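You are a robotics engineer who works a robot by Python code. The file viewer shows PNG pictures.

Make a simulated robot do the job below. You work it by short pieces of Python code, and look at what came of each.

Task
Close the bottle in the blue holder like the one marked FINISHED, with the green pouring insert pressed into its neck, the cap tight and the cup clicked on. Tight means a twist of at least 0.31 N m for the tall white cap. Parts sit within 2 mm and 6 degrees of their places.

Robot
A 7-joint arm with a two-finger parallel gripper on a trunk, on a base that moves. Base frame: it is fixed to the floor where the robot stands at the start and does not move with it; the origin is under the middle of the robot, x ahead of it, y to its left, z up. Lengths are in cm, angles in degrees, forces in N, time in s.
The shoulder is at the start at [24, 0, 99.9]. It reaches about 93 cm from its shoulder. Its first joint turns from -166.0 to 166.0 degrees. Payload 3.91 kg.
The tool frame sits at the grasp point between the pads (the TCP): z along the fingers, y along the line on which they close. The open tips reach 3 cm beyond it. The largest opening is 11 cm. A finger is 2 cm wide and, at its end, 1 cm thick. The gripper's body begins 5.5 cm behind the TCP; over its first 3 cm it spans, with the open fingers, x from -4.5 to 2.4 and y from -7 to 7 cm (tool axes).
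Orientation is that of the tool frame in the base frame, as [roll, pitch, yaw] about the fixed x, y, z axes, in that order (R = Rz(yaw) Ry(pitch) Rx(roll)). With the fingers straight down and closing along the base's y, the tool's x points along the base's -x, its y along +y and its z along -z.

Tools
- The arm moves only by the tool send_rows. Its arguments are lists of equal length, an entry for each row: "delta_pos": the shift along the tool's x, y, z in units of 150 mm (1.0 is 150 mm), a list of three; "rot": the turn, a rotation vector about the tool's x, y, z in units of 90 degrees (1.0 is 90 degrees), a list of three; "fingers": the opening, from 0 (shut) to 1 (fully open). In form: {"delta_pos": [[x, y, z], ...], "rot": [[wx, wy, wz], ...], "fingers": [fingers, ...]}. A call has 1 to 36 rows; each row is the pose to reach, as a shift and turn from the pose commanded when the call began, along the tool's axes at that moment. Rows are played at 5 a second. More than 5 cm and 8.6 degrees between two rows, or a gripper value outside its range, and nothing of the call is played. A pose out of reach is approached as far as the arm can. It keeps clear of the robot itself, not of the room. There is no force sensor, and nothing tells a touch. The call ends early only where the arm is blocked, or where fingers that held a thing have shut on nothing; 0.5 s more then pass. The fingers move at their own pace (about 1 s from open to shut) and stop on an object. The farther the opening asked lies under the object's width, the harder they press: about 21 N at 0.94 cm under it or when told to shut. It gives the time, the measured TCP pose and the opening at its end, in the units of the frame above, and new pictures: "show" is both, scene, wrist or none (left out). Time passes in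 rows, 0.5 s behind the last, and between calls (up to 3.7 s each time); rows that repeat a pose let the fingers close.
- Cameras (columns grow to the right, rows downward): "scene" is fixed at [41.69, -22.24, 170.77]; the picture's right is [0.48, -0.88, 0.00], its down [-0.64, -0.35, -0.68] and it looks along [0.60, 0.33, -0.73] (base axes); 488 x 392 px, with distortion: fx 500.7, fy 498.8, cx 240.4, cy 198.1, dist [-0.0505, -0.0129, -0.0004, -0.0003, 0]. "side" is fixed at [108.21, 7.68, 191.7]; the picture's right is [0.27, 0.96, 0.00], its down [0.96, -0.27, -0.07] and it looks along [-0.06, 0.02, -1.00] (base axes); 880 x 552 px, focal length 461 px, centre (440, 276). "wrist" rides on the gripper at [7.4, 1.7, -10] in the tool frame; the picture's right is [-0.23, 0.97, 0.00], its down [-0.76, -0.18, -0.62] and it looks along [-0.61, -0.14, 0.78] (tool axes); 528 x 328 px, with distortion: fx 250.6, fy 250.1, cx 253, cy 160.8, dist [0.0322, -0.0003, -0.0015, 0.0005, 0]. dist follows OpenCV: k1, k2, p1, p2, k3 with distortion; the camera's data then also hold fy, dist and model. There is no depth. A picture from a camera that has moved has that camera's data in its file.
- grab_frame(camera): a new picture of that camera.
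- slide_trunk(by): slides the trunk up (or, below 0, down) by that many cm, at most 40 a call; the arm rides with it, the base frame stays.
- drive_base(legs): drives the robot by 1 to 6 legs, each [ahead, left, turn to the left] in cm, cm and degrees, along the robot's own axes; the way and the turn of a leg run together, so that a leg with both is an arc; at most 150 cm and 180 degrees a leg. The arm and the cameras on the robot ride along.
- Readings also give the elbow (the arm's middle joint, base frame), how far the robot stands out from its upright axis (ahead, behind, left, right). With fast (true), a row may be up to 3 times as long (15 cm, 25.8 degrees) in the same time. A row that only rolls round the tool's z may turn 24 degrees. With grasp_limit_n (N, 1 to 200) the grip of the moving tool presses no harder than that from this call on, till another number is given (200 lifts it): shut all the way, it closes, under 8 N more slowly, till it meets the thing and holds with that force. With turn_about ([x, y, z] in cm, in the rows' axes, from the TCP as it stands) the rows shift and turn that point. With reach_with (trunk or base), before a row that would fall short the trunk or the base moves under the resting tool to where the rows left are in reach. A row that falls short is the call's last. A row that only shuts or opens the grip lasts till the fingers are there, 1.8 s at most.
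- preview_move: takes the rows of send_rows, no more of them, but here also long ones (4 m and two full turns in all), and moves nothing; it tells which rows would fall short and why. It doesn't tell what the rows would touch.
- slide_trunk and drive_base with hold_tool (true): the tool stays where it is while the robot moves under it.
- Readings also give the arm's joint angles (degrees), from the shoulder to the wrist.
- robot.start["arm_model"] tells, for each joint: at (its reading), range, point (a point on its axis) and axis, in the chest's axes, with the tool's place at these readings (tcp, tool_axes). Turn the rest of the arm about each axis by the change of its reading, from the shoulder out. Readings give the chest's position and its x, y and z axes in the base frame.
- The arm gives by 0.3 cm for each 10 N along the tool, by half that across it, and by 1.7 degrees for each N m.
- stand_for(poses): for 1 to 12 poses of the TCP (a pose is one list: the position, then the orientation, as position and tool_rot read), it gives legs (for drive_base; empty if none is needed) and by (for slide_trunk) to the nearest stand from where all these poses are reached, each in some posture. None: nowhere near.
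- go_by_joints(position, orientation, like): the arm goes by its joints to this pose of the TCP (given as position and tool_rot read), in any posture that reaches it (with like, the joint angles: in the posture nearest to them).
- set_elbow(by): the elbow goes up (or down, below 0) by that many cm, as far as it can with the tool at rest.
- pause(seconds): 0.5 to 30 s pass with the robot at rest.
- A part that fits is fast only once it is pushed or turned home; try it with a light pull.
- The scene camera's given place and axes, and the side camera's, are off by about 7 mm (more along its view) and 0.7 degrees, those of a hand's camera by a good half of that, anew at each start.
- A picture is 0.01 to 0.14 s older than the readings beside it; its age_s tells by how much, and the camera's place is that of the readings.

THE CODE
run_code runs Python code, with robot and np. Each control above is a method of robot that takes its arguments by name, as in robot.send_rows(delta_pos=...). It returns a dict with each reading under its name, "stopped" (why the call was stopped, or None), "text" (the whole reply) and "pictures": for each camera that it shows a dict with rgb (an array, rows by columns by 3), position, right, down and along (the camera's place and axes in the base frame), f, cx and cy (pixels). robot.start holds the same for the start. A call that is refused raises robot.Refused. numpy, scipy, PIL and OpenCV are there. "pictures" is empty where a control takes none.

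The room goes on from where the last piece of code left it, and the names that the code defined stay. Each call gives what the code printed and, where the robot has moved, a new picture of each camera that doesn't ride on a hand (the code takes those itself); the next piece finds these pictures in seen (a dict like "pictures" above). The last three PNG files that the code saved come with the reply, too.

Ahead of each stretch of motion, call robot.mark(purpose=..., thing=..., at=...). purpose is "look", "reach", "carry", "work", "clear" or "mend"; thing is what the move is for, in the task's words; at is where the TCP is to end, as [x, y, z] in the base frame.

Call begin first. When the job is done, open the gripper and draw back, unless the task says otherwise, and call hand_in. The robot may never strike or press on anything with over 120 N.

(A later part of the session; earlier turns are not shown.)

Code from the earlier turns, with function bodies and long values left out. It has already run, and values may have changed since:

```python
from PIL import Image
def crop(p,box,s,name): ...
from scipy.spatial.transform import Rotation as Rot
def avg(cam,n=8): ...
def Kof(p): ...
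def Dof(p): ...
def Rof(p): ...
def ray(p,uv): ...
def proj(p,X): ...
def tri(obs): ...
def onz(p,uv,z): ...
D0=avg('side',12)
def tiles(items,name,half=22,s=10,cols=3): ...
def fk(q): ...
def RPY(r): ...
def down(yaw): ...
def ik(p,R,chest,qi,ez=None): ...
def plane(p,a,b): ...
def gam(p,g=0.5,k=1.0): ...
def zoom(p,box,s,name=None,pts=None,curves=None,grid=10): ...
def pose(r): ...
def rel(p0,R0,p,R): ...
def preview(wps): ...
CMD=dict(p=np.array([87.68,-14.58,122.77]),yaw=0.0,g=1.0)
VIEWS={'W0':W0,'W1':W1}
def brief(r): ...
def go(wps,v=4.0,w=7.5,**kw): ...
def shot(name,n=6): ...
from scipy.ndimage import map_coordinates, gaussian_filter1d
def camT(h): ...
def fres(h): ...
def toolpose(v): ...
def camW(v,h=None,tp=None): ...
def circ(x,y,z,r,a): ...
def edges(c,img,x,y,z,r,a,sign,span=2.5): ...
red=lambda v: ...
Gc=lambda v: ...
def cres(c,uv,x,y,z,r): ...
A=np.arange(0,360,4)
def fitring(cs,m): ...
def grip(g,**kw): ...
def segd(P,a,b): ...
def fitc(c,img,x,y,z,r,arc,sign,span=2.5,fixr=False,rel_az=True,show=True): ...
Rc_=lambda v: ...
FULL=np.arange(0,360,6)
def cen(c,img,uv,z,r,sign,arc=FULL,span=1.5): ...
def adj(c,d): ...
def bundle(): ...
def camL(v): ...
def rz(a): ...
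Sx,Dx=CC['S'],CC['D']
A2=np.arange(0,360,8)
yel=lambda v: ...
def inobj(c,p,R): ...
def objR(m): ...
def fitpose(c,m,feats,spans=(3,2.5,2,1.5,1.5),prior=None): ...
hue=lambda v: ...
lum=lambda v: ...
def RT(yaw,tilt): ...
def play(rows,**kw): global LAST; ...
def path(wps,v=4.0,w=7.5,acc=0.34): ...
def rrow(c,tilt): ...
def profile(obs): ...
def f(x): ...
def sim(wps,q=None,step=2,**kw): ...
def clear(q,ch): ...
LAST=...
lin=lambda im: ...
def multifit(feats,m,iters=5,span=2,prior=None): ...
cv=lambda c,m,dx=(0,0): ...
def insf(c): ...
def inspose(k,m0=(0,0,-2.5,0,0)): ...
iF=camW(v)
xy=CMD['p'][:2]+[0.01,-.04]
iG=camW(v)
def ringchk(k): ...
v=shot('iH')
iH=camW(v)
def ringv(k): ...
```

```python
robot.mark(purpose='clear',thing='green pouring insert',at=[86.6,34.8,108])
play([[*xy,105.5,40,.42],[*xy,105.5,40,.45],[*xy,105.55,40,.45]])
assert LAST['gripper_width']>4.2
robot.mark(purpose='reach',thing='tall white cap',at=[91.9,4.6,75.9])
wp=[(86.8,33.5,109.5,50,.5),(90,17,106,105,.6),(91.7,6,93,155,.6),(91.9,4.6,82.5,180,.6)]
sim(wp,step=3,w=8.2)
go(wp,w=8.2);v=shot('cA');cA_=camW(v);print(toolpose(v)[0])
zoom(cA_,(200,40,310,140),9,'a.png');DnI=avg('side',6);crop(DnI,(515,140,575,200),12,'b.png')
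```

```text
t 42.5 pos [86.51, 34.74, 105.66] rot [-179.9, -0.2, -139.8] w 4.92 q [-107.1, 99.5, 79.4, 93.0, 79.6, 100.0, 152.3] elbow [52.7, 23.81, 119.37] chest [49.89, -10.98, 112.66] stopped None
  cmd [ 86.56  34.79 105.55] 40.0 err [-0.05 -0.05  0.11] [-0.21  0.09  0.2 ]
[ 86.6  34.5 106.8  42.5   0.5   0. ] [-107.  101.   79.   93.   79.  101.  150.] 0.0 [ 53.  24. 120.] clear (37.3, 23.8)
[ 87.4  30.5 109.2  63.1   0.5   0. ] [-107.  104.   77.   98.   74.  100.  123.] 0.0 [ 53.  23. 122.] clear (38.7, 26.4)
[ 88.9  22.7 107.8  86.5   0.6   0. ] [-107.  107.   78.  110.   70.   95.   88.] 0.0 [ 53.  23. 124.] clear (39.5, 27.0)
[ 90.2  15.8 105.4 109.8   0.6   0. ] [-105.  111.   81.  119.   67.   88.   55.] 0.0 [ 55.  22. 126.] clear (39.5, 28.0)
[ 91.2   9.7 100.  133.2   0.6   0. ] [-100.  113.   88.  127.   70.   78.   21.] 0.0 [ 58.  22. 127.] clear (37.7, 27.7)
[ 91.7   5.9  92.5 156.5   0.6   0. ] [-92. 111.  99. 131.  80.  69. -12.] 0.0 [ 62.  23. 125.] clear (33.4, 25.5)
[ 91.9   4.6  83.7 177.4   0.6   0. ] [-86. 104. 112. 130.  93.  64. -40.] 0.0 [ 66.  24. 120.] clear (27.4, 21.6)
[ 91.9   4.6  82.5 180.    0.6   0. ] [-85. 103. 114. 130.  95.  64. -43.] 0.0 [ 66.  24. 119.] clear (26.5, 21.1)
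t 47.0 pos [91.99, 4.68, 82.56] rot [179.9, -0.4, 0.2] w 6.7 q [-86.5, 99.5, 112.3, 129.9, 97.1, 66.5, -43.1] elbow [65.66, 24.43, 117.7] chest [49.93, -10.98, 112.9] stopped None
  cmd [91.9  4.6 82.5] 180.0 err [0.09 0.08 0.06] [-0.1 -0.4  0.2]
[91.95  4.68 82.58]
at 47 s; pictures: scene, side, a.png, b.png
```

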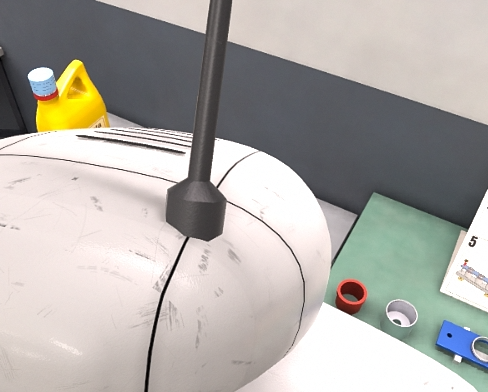

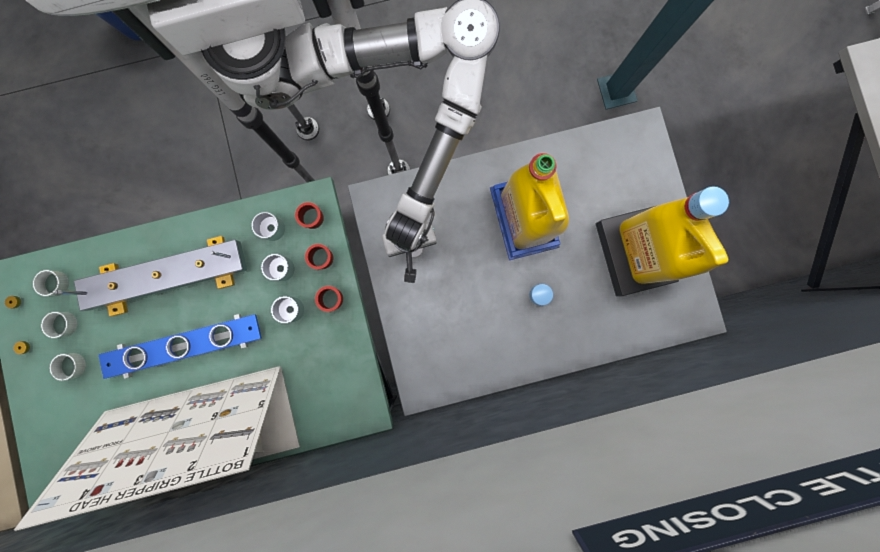

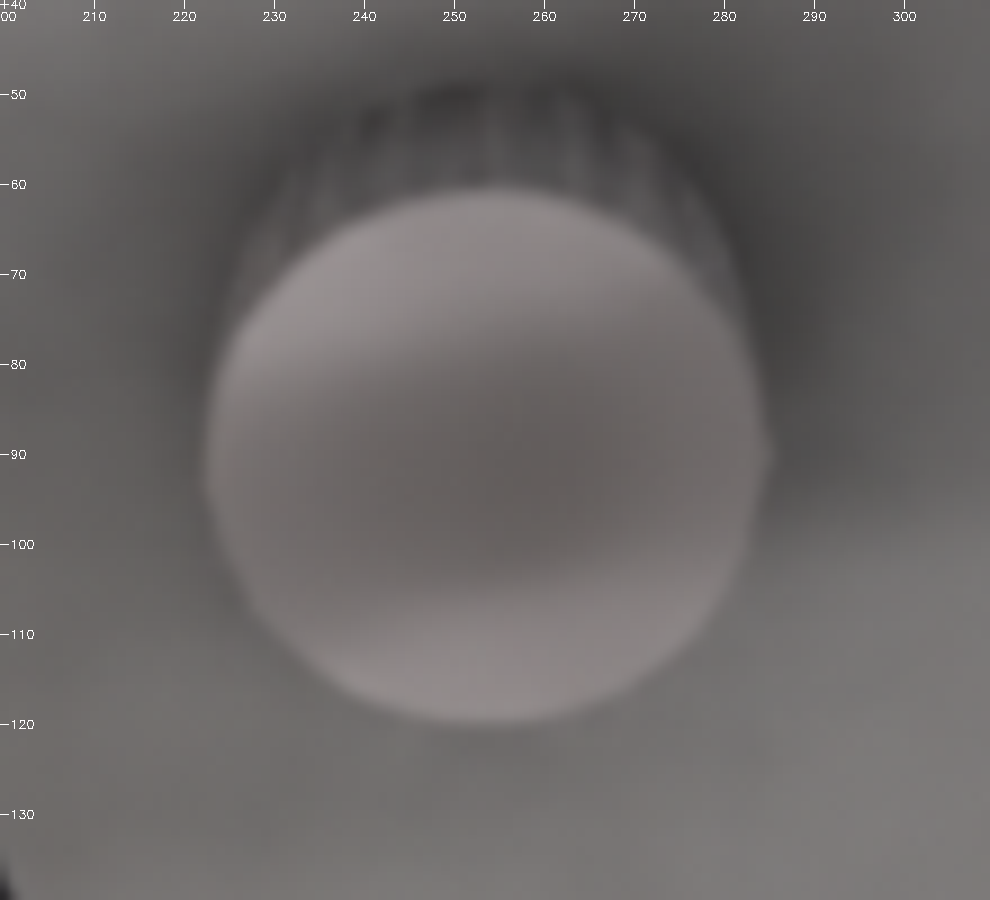

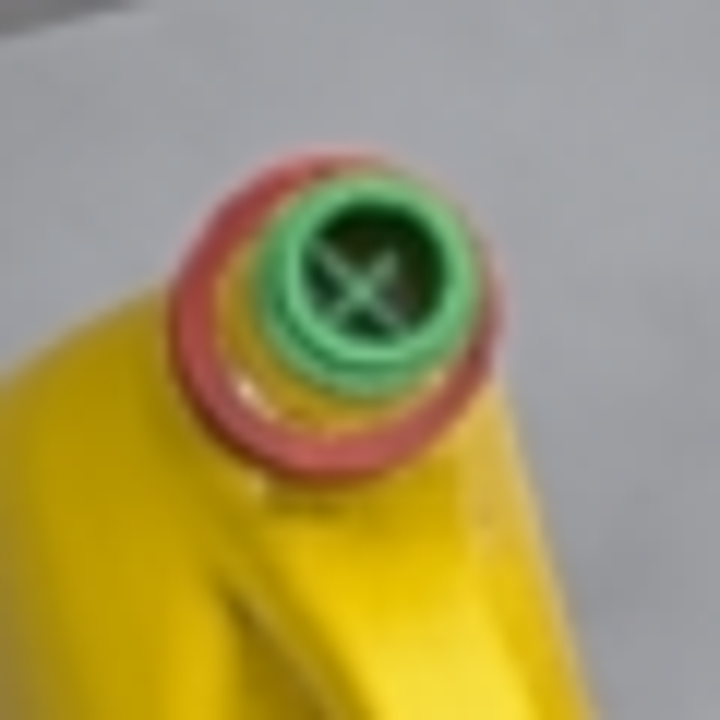

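```python
X=onz(cA_,(253.5,90),74.7);mc=fitc(cA_,lin(lum(cA_)),X[0],X[1],74.7,2.28,FULL,-1)
zoom(gam(cA_,.8,1.4),(210,40,300,130),9,'b.png',curves=[proj(cA_,circ(mc[0],mc[1],z,mc[2],A2)) for z in (74.7,72.0)]);
assert np.hypot(mc[0]-91.9,mc[1]-4.6)<.5
go([(mc[0]-.03,mc[1]-.05,75.85,190,.53)],v=2.5);v=shot('cB');cB_=camW(v);print(toolpose(v)[0])
mcap=multifit([(c,lin(lum(c)),2,3,arc,-1,1) for c,arc in ((cA_,FULL),(cB_,np.r_[np.arange(-50,51,5),np.arange(110,251,5)]))],[mc[0],mc[1],74.7,2.28],span=3)
zoom(gam(cB_,.8,1.4),(185,65,325,185),8,'a.png',curves=[proj(cB_,circ(mcap[0],mcap[1],z,mcap[3],A2)) for z in (mcap[2],72.0)]);
```

```text
circle [91.817, 4.778, 2.268] z 74.7 sd 0.24 n 60 / 60
t 48.6 pos [91.76, 4.85, 75.83] rot [179.9, 0.0, 10.1] w 5.74 q [-84.3, 92.8, 120.2, 125.6, 106.1, 64.0, -54.2] elbow [66.84, 24.67, 112.61] chest [49.94, -10.98, 112.9] stopped None
  cmd [91.79  4.73 75.85] 190.0 err [-0.03  0.12 -0.02] [-0.1  -0.02  0.1 ]
[91.69  4.77 75.87]
[92.038, 4.745, 75.238, 2.2] sd 0.45 [60, 34]
at 49 s; pictures: scene, side, b.png, a.png
```

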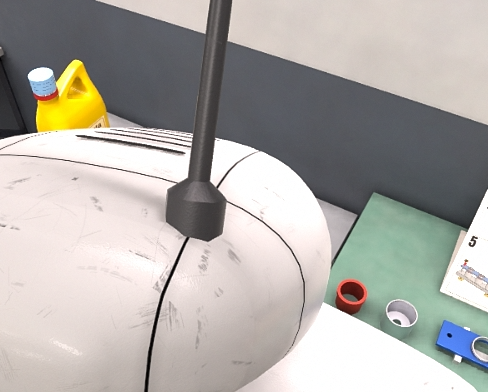

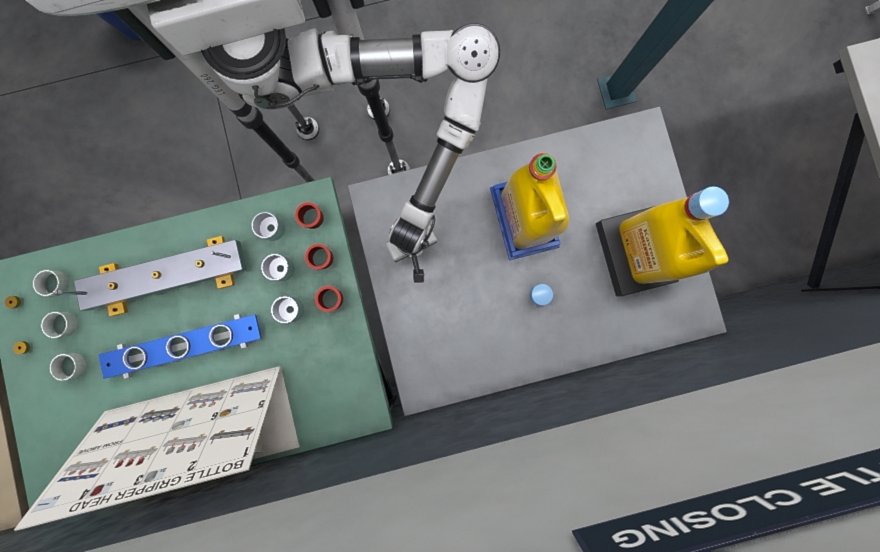

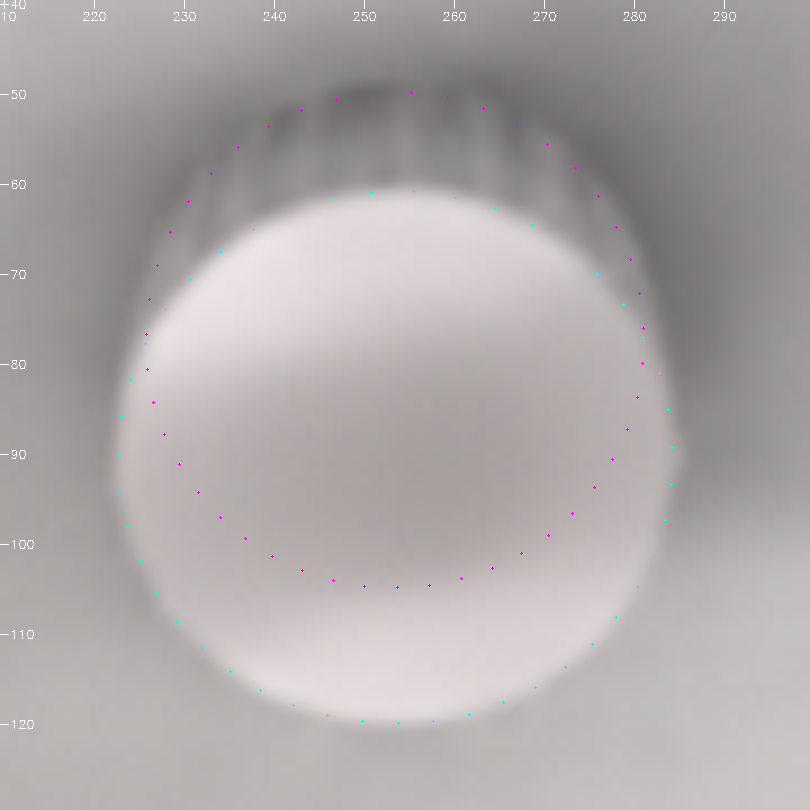

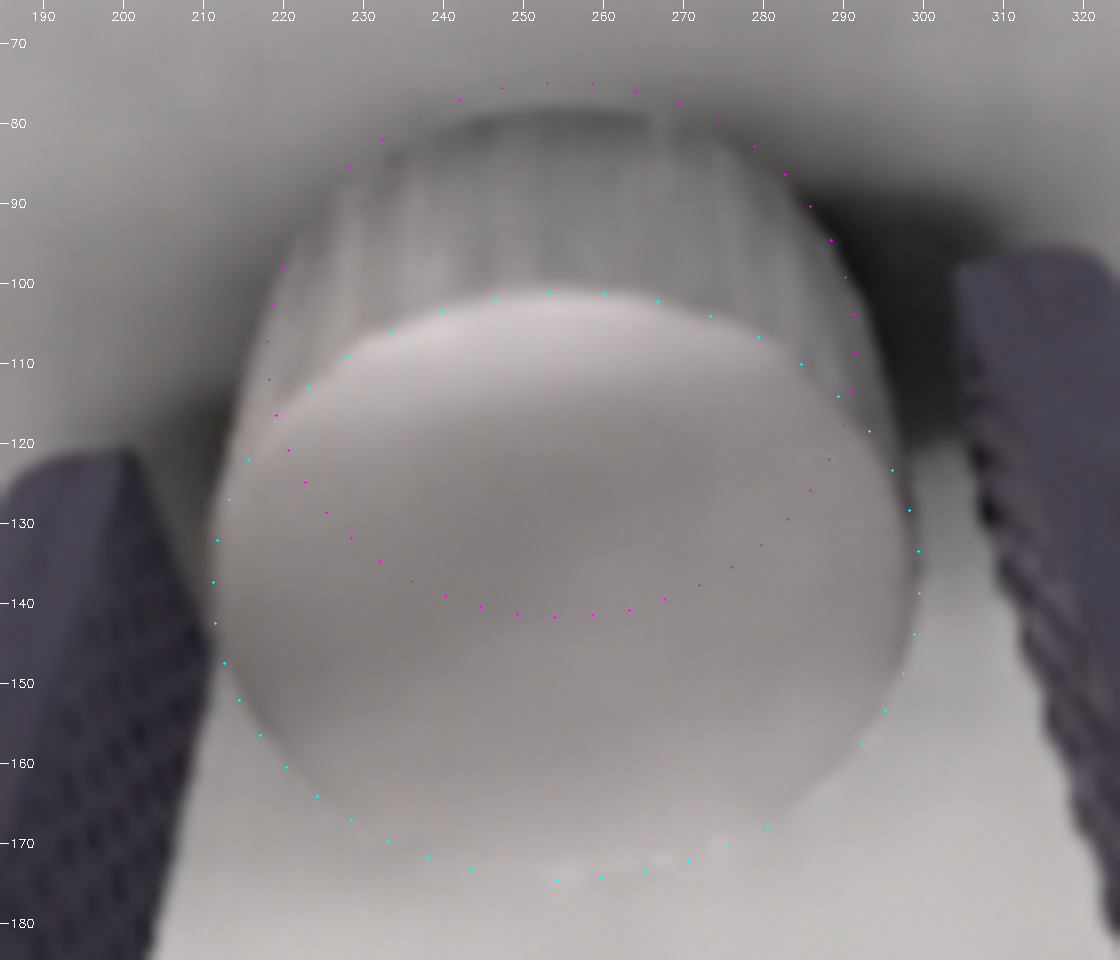

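```python
for z in (74.6,74.75,74.9):
    X=onz(cB_,(255,140),z);m=fitc(cB_,lum(cB_),X[0],X[1],z,2.28,np.r_[np.arange(40,85,4),np.arange(-75,-40,4),np.arange(120,241,5)],0,2.5);print(proj(cB_,circ(m[0],m[1],72.0,m[2],A))[:,1].min())
play([[CMD['p'][0]+.04,CMD['p'][1],CMD['p'][2],190,0]]*3)
v=shot('cC');print(toolpose(v)[0])
zoom(gam(v,.8,1.4),(185,65,325,185),8,'a.png');
```

```text
circle [91.622, 4.769, 2.322] z 74.6 sd 0.48 n 42 / 46
80.18588330098181
circle [91.724, 4.765, 2.291] z 74.75 sd 0.48 n 42 / 46
78.9167472311106
circle [91.826, 4.762, 2.26] z 74.9 sd 0.48 n 42 / 46
77.63659221565233
t 49.8 pos [91.82, 4.72, 75.77] rot [179.9, 0.0, 10.1] w 4.43 q [-84.3, 92.8, 120.1, 125.5, 106.0, 64.0, -54.2] elbow [66.84, 24.67, 112.61] chest [49.93, -10.98, 112.9] stopped None
  cmd [91.83  4.73 75.85] 190.0 err [-0.01 -0.01 -0.08] [-0.1  -0.02  0.1 ]
[91.74  4.72 75.85]
at 50 s; pictures: scene, side, a.png
```

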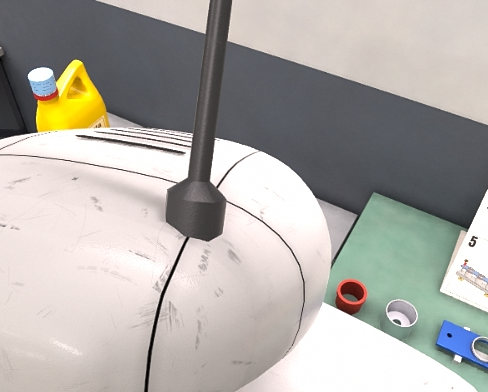

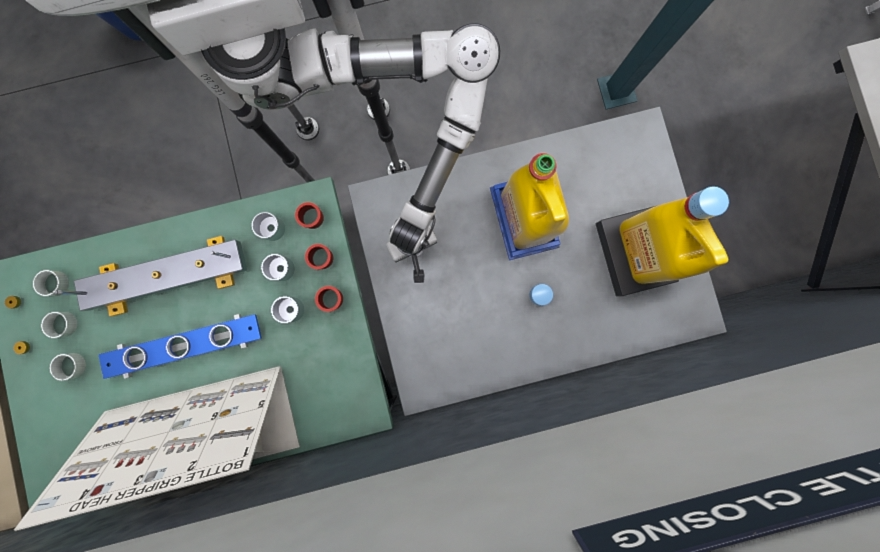

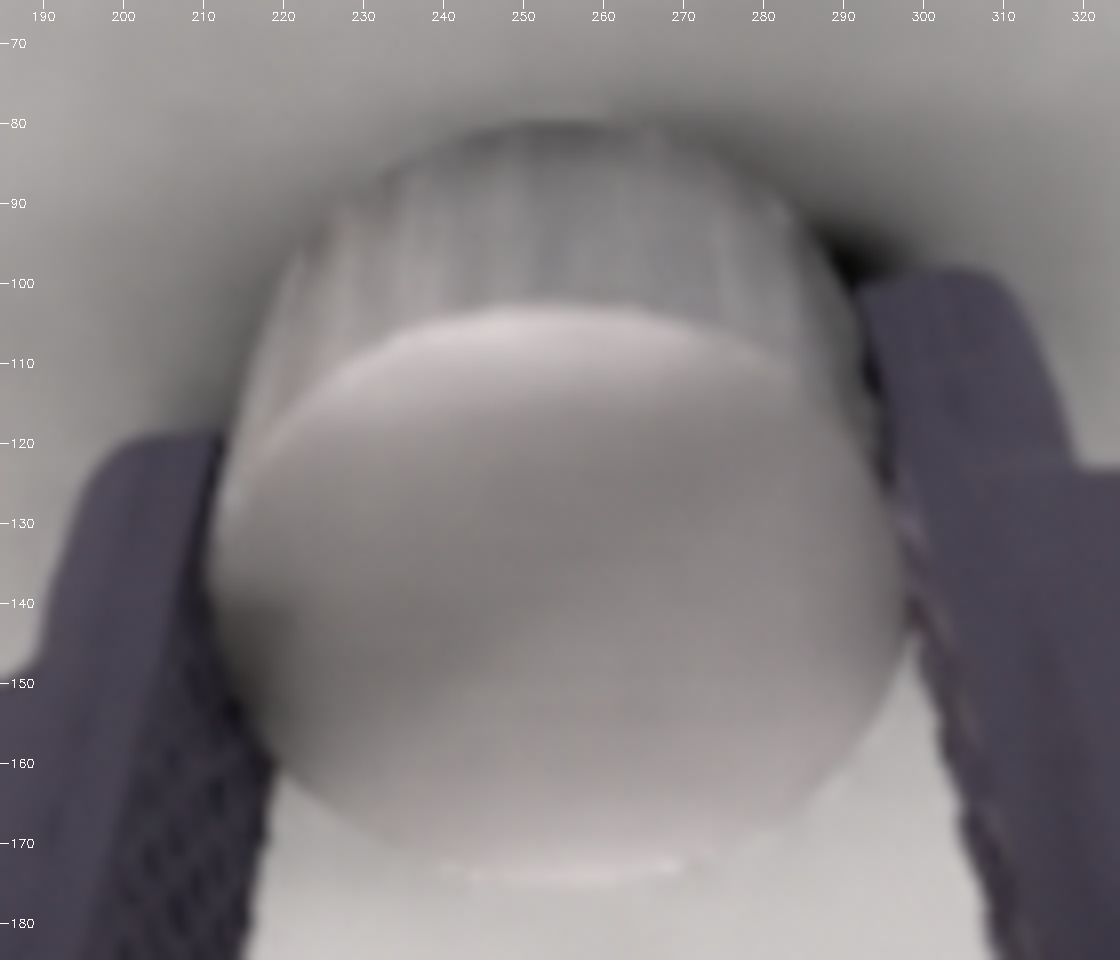

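```python
robot.mark(purpose='carry',thing='tall white cap',at=[86.55,34.78,105.2])
wp=[(91.6,5.5,86,215,0),(90.3,13,104,270,0),(88,27,112,318,0),(86.7,34,111.3,343,0),(86.55,34.77,108.3,350,0)]
sim(wp,step=4,w=8.2)
go(wp,w=8.2);v=shot('cD');cD=camW(v);p_,R_=toolpose(v);print(p_)
zoom(gam(cD,.8,1.2),(185,40,325,185),7,'a.png',curves=[proj(cD,circ(86.55,34.78,102.45,1.842,A2)),proj(cD,circ(86.53,34.74,99.65,2.71,A2))]);
```

```text
[ 91.8   4.7  77.  192.7   0.    0. ] [-85.  94. 119. 126. 105.  65. -57.] 0.0 [ 66.  25. 114.] clear (23.0, 18.7)
[ 91.5   6.   88.7 222.2   0.    0. ] [-92. 103. 103. 131.  89.  72. -80.] 0.0 [ 62.  24. 120.] clear (29.6, 22.7)
[ 90.8  10.1  99.8 254.2   0.    0. ] [-100.  112.   88.  128.   71.   79. -100.] 0.0 [ 57.  22. 126.] clear (37.7, 27.3)
[ 89.6  17.  107.7 286.2   0.    0. ] [-108.  119.   82.  117.   61.   83. -116.] 0.0 [ 54.  20. 131.] clear (43.0, 29.8)
[ 88.   27.1 112.  318.3   0.    0. ] [-110.  123.   86.  101.   57.   87. -129.] 0.0 [ 53.  19. 133.] clear (44.7, 30.4)
[ 86.6  34.6 109.6 347.6   0.    0. ] [-108.  122.   96.   91.   58.   85. -147.] 0.0 [ 54.  19. 132.] clear (43.6, 27.7)
[ 86.6  34.8 108.3 350.    0.    0. ] [-108.  121.   97.   92.   59.   83. -150.] 0.0 [ 54.  20. 131.] clear (43.4, 26.4)
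t 54.6 pos [86.64, 34.75, 108.31] rot [-179.9, -0.1, 170.0] w 4.43 q [-107.9, 110.8, 86.8, 91.4, 69.0, 92.7, -154.4] elbow [52.99, 22.07, 125.83] chest [49.94, -10.98, 112.95] stopped None
  cmd [ 86.55  34.77 108.3 ] 350.0 err [ 0.09 -0.02  0.01] [-0.08  0.12  0.  ]
[ 86.64  34.75 108.31]
at 55 s; pictures: scene, side, a.png
```

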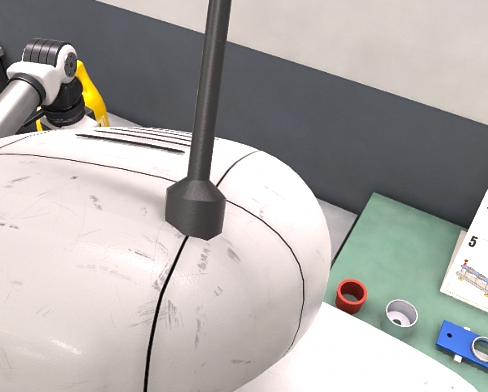

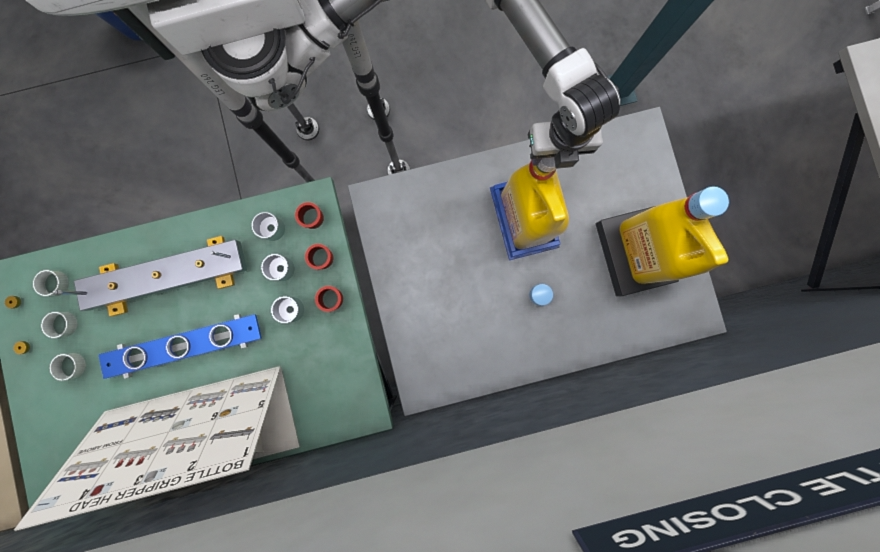

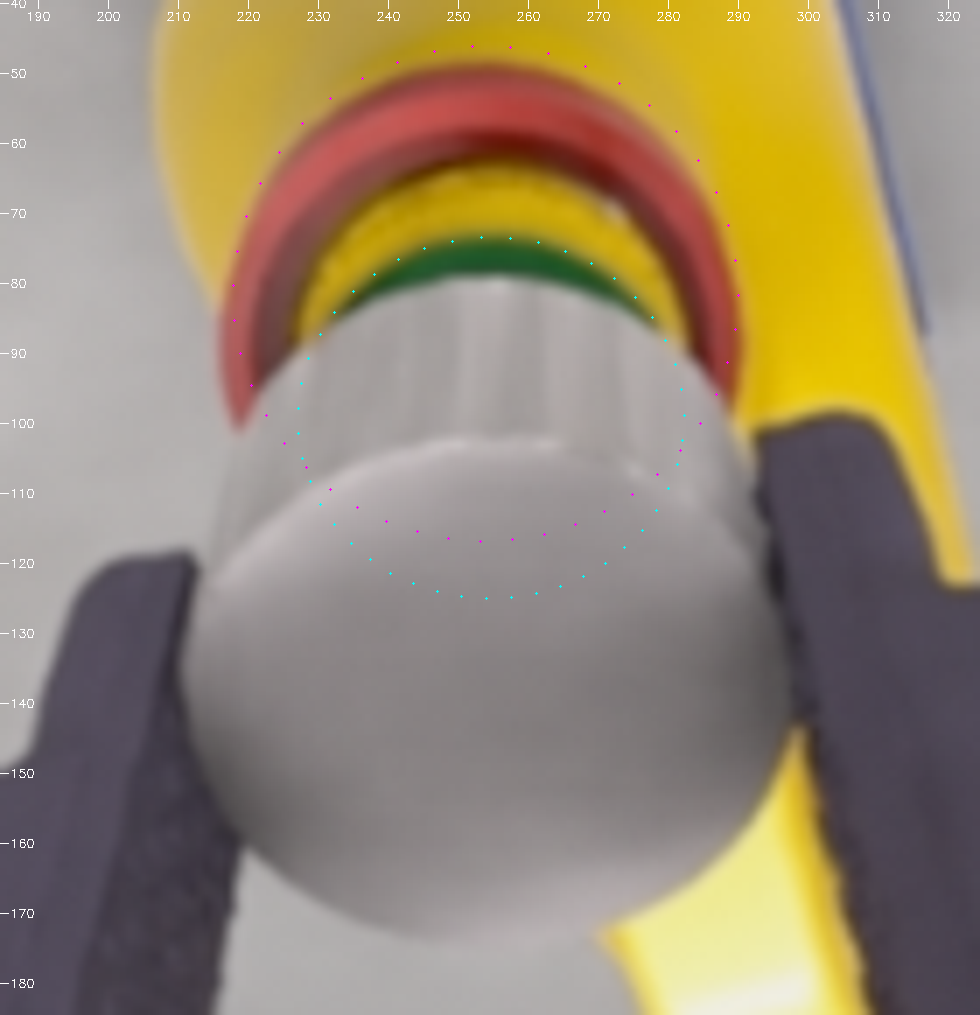

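```python
fl=fitc(cD,lin(Rc_(cD)),86.55,34.78,102.27,1.842,np.arange(130,231,4),1,2.5,fixr=True)
fitc(cD,Rc_(cD),86.55,34.78,102.27,1.842,np.arange(130,231,4),1,2.5,fixr=True)
print('same edge while seated, in hand frame');LH=camL(VIEWS['iH']);fitc(LH,lin(Rc_(LH)),0,0,-3.2,1.842,np.arange(130,231,4),1,2.5,fixr=True)
L=camL(VIEWS['cD']);B=L['f32'][...,2]
cb=fitc(L,lin(B),0,0,-3.85,2.27,np.arange(125,236,4),-1,2.5,fixr=True)
for z in (-.9,-1.0,-1.1): fitc(L,lum(L),0,0,z,2.27,np.r_[np.arange(20,70,4),np.arange(-75,-10,4),np.arange(120,200,5)],0,2.5)
print('ring side',end=' ');Dq=dict(DnI);Dq.update({k:Dx[k] for k in ('position','right','down','along')})
n0=fitc(Dx,Rc_(Dx),86.6,34.78,102.25,1.6,FULL,1,1.5);fitc(Dq,Gc(Dq),86.6,34.78,103.03,1.23,FULL,1,1.5)
zoom(Dq,(522,145,568,190),18,'a.png',curves=[proj(Dq,circ(n0[0],n0[1],z,2.71,A2)) for z in (100.75,99.85)]);
```

```text
circle [86.551, 34.774, 1.842] z 102.27 sd 0.07 n 26 / 26
circle [86.595, 34.756, 1.842] z 102.27 sd 0.14 n 26 / 26
same edge while seated, in hand frame
circle [-0.037, 0.009, 1.842] z -3.2 sd 0.09 n 26 / 26
circle [-0.037, -0.016, 2.27] z -3.85 sd 0.16 n 28 / 28
circle [-0.149, 0.005, 2.237] z -0.9 sd 0.7 n 46 / 46
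circle [-0.081, -0.01, 2.258] z -1.0 sd 0.7 n 46 / 46
circle [-0.015, -0.024, 2.279] z -1.1 sd 0.7 n 46 / 46
ring side circle [86.643, 34.746, 1.538] z 102.25 sd 0.09 n 60 / 60
circle [86.64, 34.739, 1.153] z 103.03 sd 0.11 n 60 / 60
at 55 s; pictures: a.png
```

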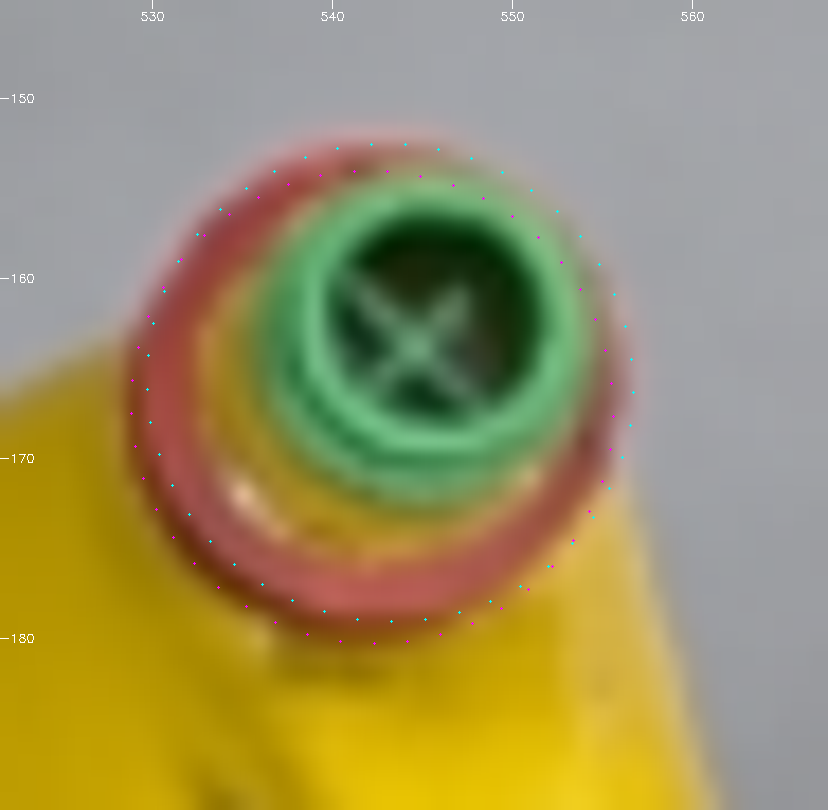

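```python
xy=CMD['p'][:2]+[-.02,.02]
play([[*xy,z,350,0] for z in (107.7,107.0,106.5,106.1,105.7)]);v=shot('cE');z=toolpose(v)[0][2];print(z)
if z<105.88:
    play([[*xy,z,350,0] for z in (105.3,104.9,104.6)]);v=shot('cF');print(toolpose(v)[0])
zoom(gam(v,.8,1.2),(185,40,325,185),7,'a.png');
```

```text
t 56.0 pos [86.51, 34.71, 105.68] rot [-179.9, -0.1, 170.0] w 4.43 q [-108.2, 109.1, 88.6, 93.2, 70.7, 90.4, -155.0] elbow [52.84, 22.45, 124.86] chest [49.94, -10.98, 112.94] stopped None
  cmd [ 86.53  34.79 105.7 ] 350.0 err [-0.02 -0.08 -0.02] [-0.08  0.12  0.  ]
105.67937276765701
t 56.8 pos [86.48, 34.82, 104.87] rot [-180.0, -0.1, 170.0] w 4.43 q [-108.2, 108.6, 89.3, 93.6, 71.3, 89.6, -155.2] elbow [52.77, 22.39, 124.39] chest [49.94, -11.0, 112.95] stopped None
  cmd [ 86.53  34.79 104.6 ] 350.0 err [-0.05  0.03  0.27] [0.02 0.1  0.  ]
[ 86.5   34.78 104.86]
at 57 s; pictures: scene, side, a.png
```

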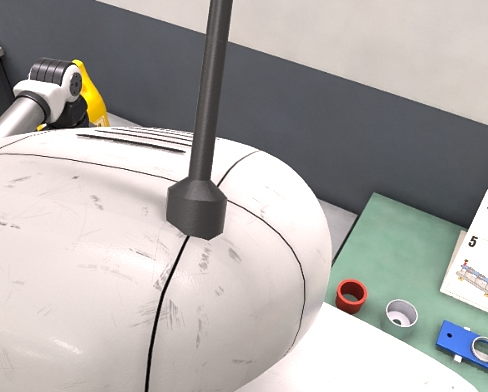

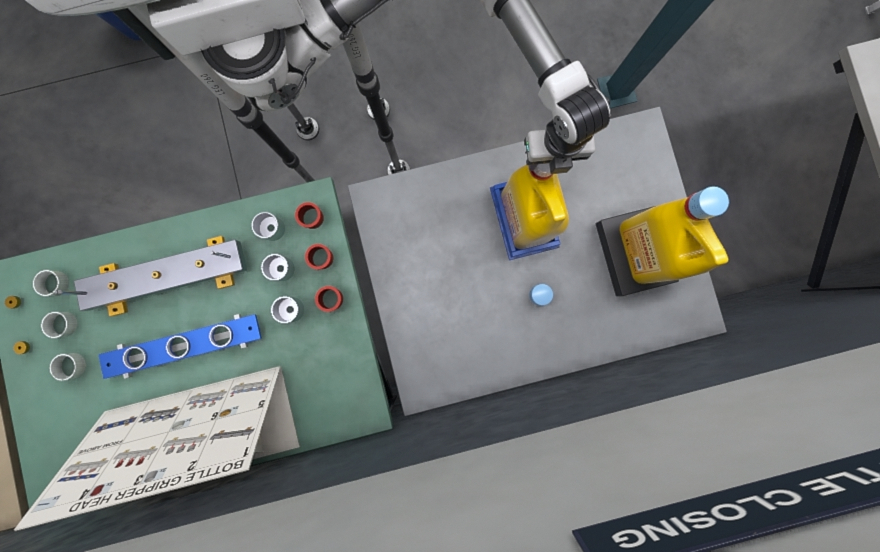

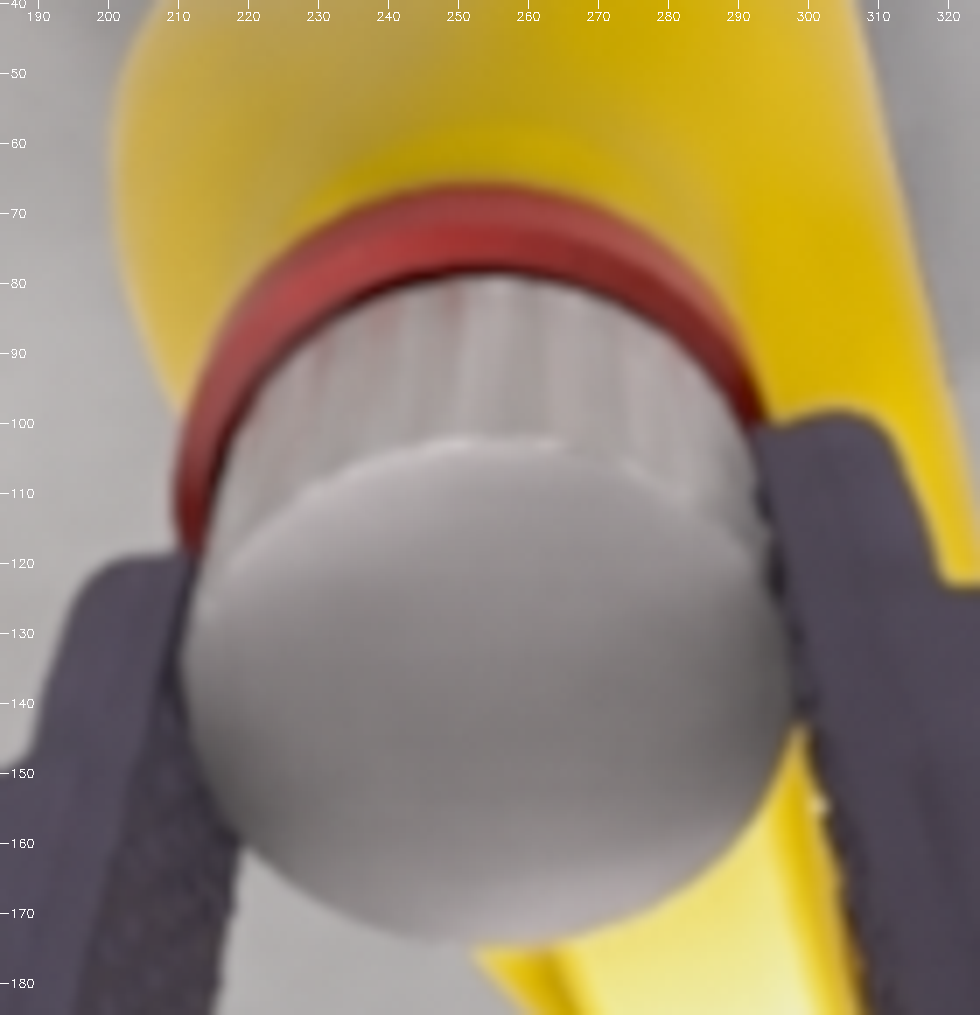

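```python
robot.mark(purpose='work',thing='tall white cap',at=[86.55,34.78,104.4])
def screw(dyaw,dz,rate=18):
    n=1
    while True:
        st=np.array([min(1,.4*(i+1),.4*(n-i)) for i in range(n)])
        if st.sum()*rate>=abs(dyaw): break
        n+=1
    u=np.cumsum(st)/st.sum();p=CMD['p'].copy();y0=CMD['yaw']
    return play([[p[0],p[1],p[2]+dz*a,y0+dyaw*a,CMD['g']] for a in u])
screw(-240,-.2);v=shot('cG');print(toolpose(v)[0],np.degrees(Rot.from_matrix(toolpose(v)[1]@down(CMD['yaw']).T).as_rotvec()))
zoom(gam(v,.8,1.2),(185,40,325,185),7,'a.png');
def sidediff(name,ref=D0):
    Dn=avg('side',6);a=zoom(ref,(480,135,590,270),6);b=zoom(Dn,(480,135,590,270),6)
    Image.fromarray(np.hstack([b,np.clip(128+2*(b.astype(int)-a),0,255).astype(np.uint8)])).save(name);return Dn
sidediff('b.png');
```

```text
t 60.2 pos [86.54, 34.89, 104.61] rot [-179.9, 0.0, -70.1] w 4.43 q [-107.3, 97.6, 79.4, 93.8, 81.5, 99.8, 82.1] elbow [52.51, 23.93, 118.37] chest [49.92, -11.0, 112.9] stopped None
  cmd [ 86.53  34.79 104.4 ] 110.0 err [0.01 0.1  0.21] [ 0.03 -0.09 -0.1 ]
[ 86.5   34.88 104.56] [-0.03 -0.03 -0.03]
at 60 s; pictures: scene, side, a.png, b.png
```

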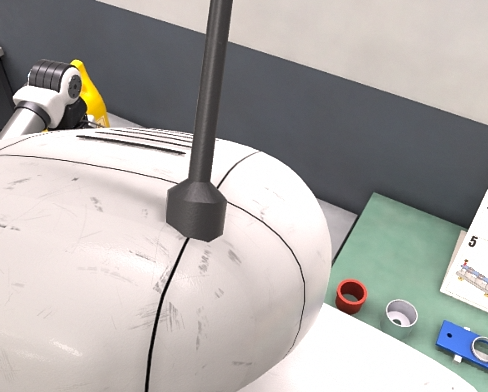

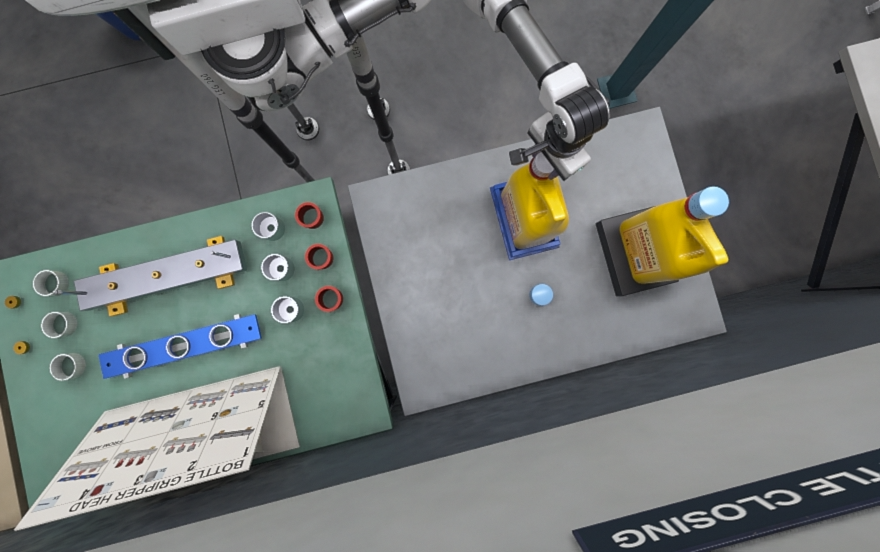

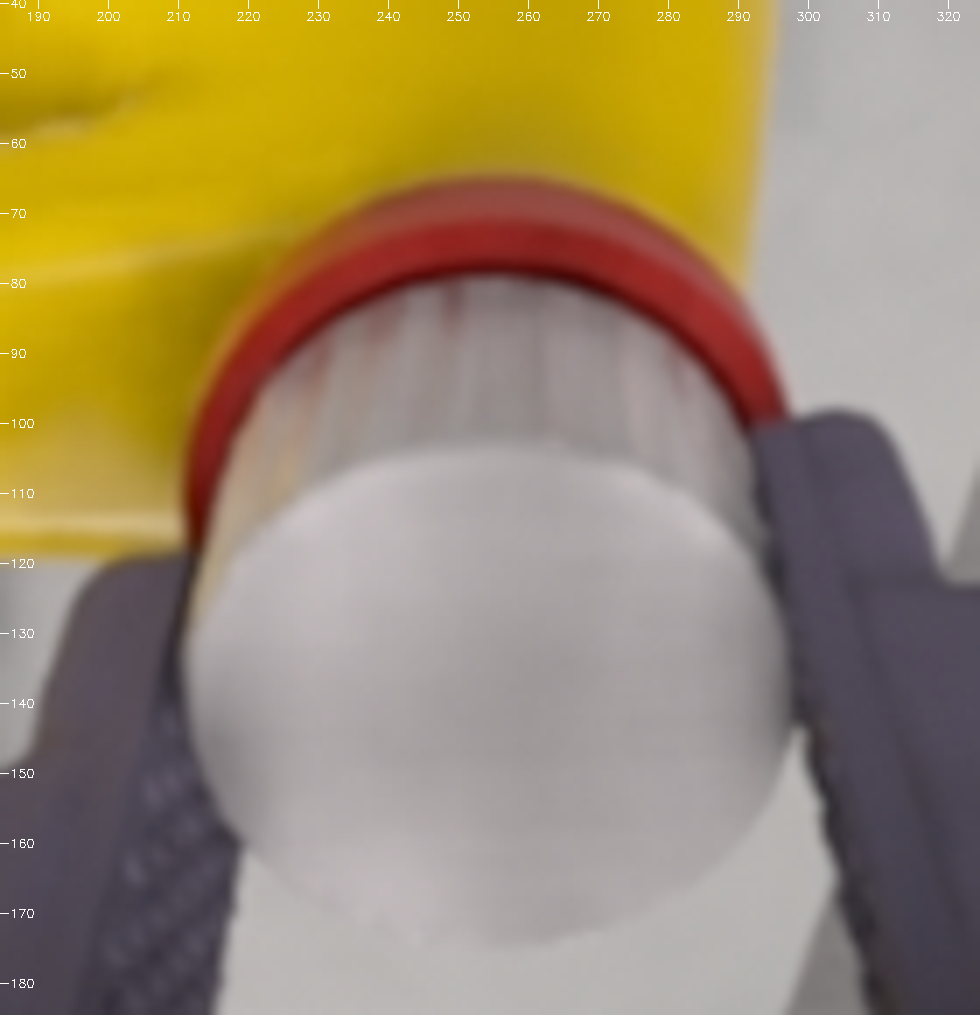

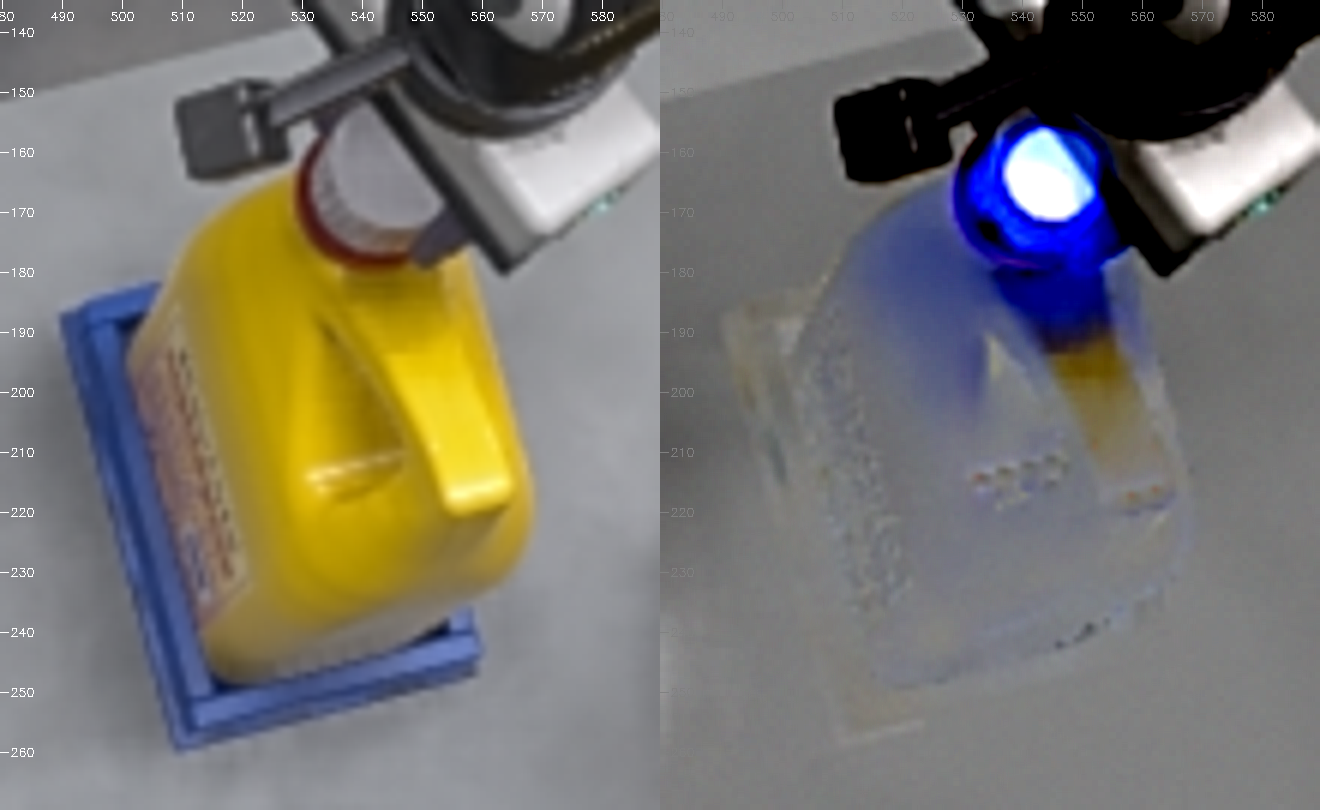

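```python
def lag(v): return np.degrees(Rot.from_matrix(toolpose(v)[1]@down(v['cmd']['yaw']).T).as_rotvec())[2]
for i in range(2):
    screw(-43,-.04,rate=14);v=shot('cH%d'%i);print(toolpose(v)[0],'lag',lag(v))
    if lag(v)>.3 or LAST['stopped']: break
zoom(gam(v,.8,1.2),(185,40,325,185),7,'a.png');sidediff('b.png');
```

```text
t 61.5 pos [86.57, 34.89, 104.56] rot [-179.9, -0.2, -113.1] w 4.43 q [-107.4, 98.2, 80.1, 93.8, 80.9, 99.2, 125.3] elbow [52.73, 23.94, 118.71] chest [49.95, -10.97, 112.92] stopped None
  cmd [ 86.53  34.79 104.36] 67.0 err [0.04 0.1  0.2 ] [-0.22 -0.01 -0.1 ]
[ 86.52  34.87 104.58] lag -0.1536222427969854
t 62.8 pos [86.66, 34.98, 104.48] rot [-179.9, -0.1, -156.1] w 4.43 q [-107.0, 96.6, 78.7, 93.8, 82.5, 100.9, 168.0] elbow [52.76, 24.31, 117.72] chest [49.93, -10.99, 112.92] stopped None
  cmd [ 86.53  34.79 104.32] 24.0 err [0.13 0.19 0.16] [-0.13  0.05 -0.1 ]
[ 86.58  34.88 104.48] lag -0.10281941761637779
at 63 s; pictures: scene, side, a.png, b.png
```

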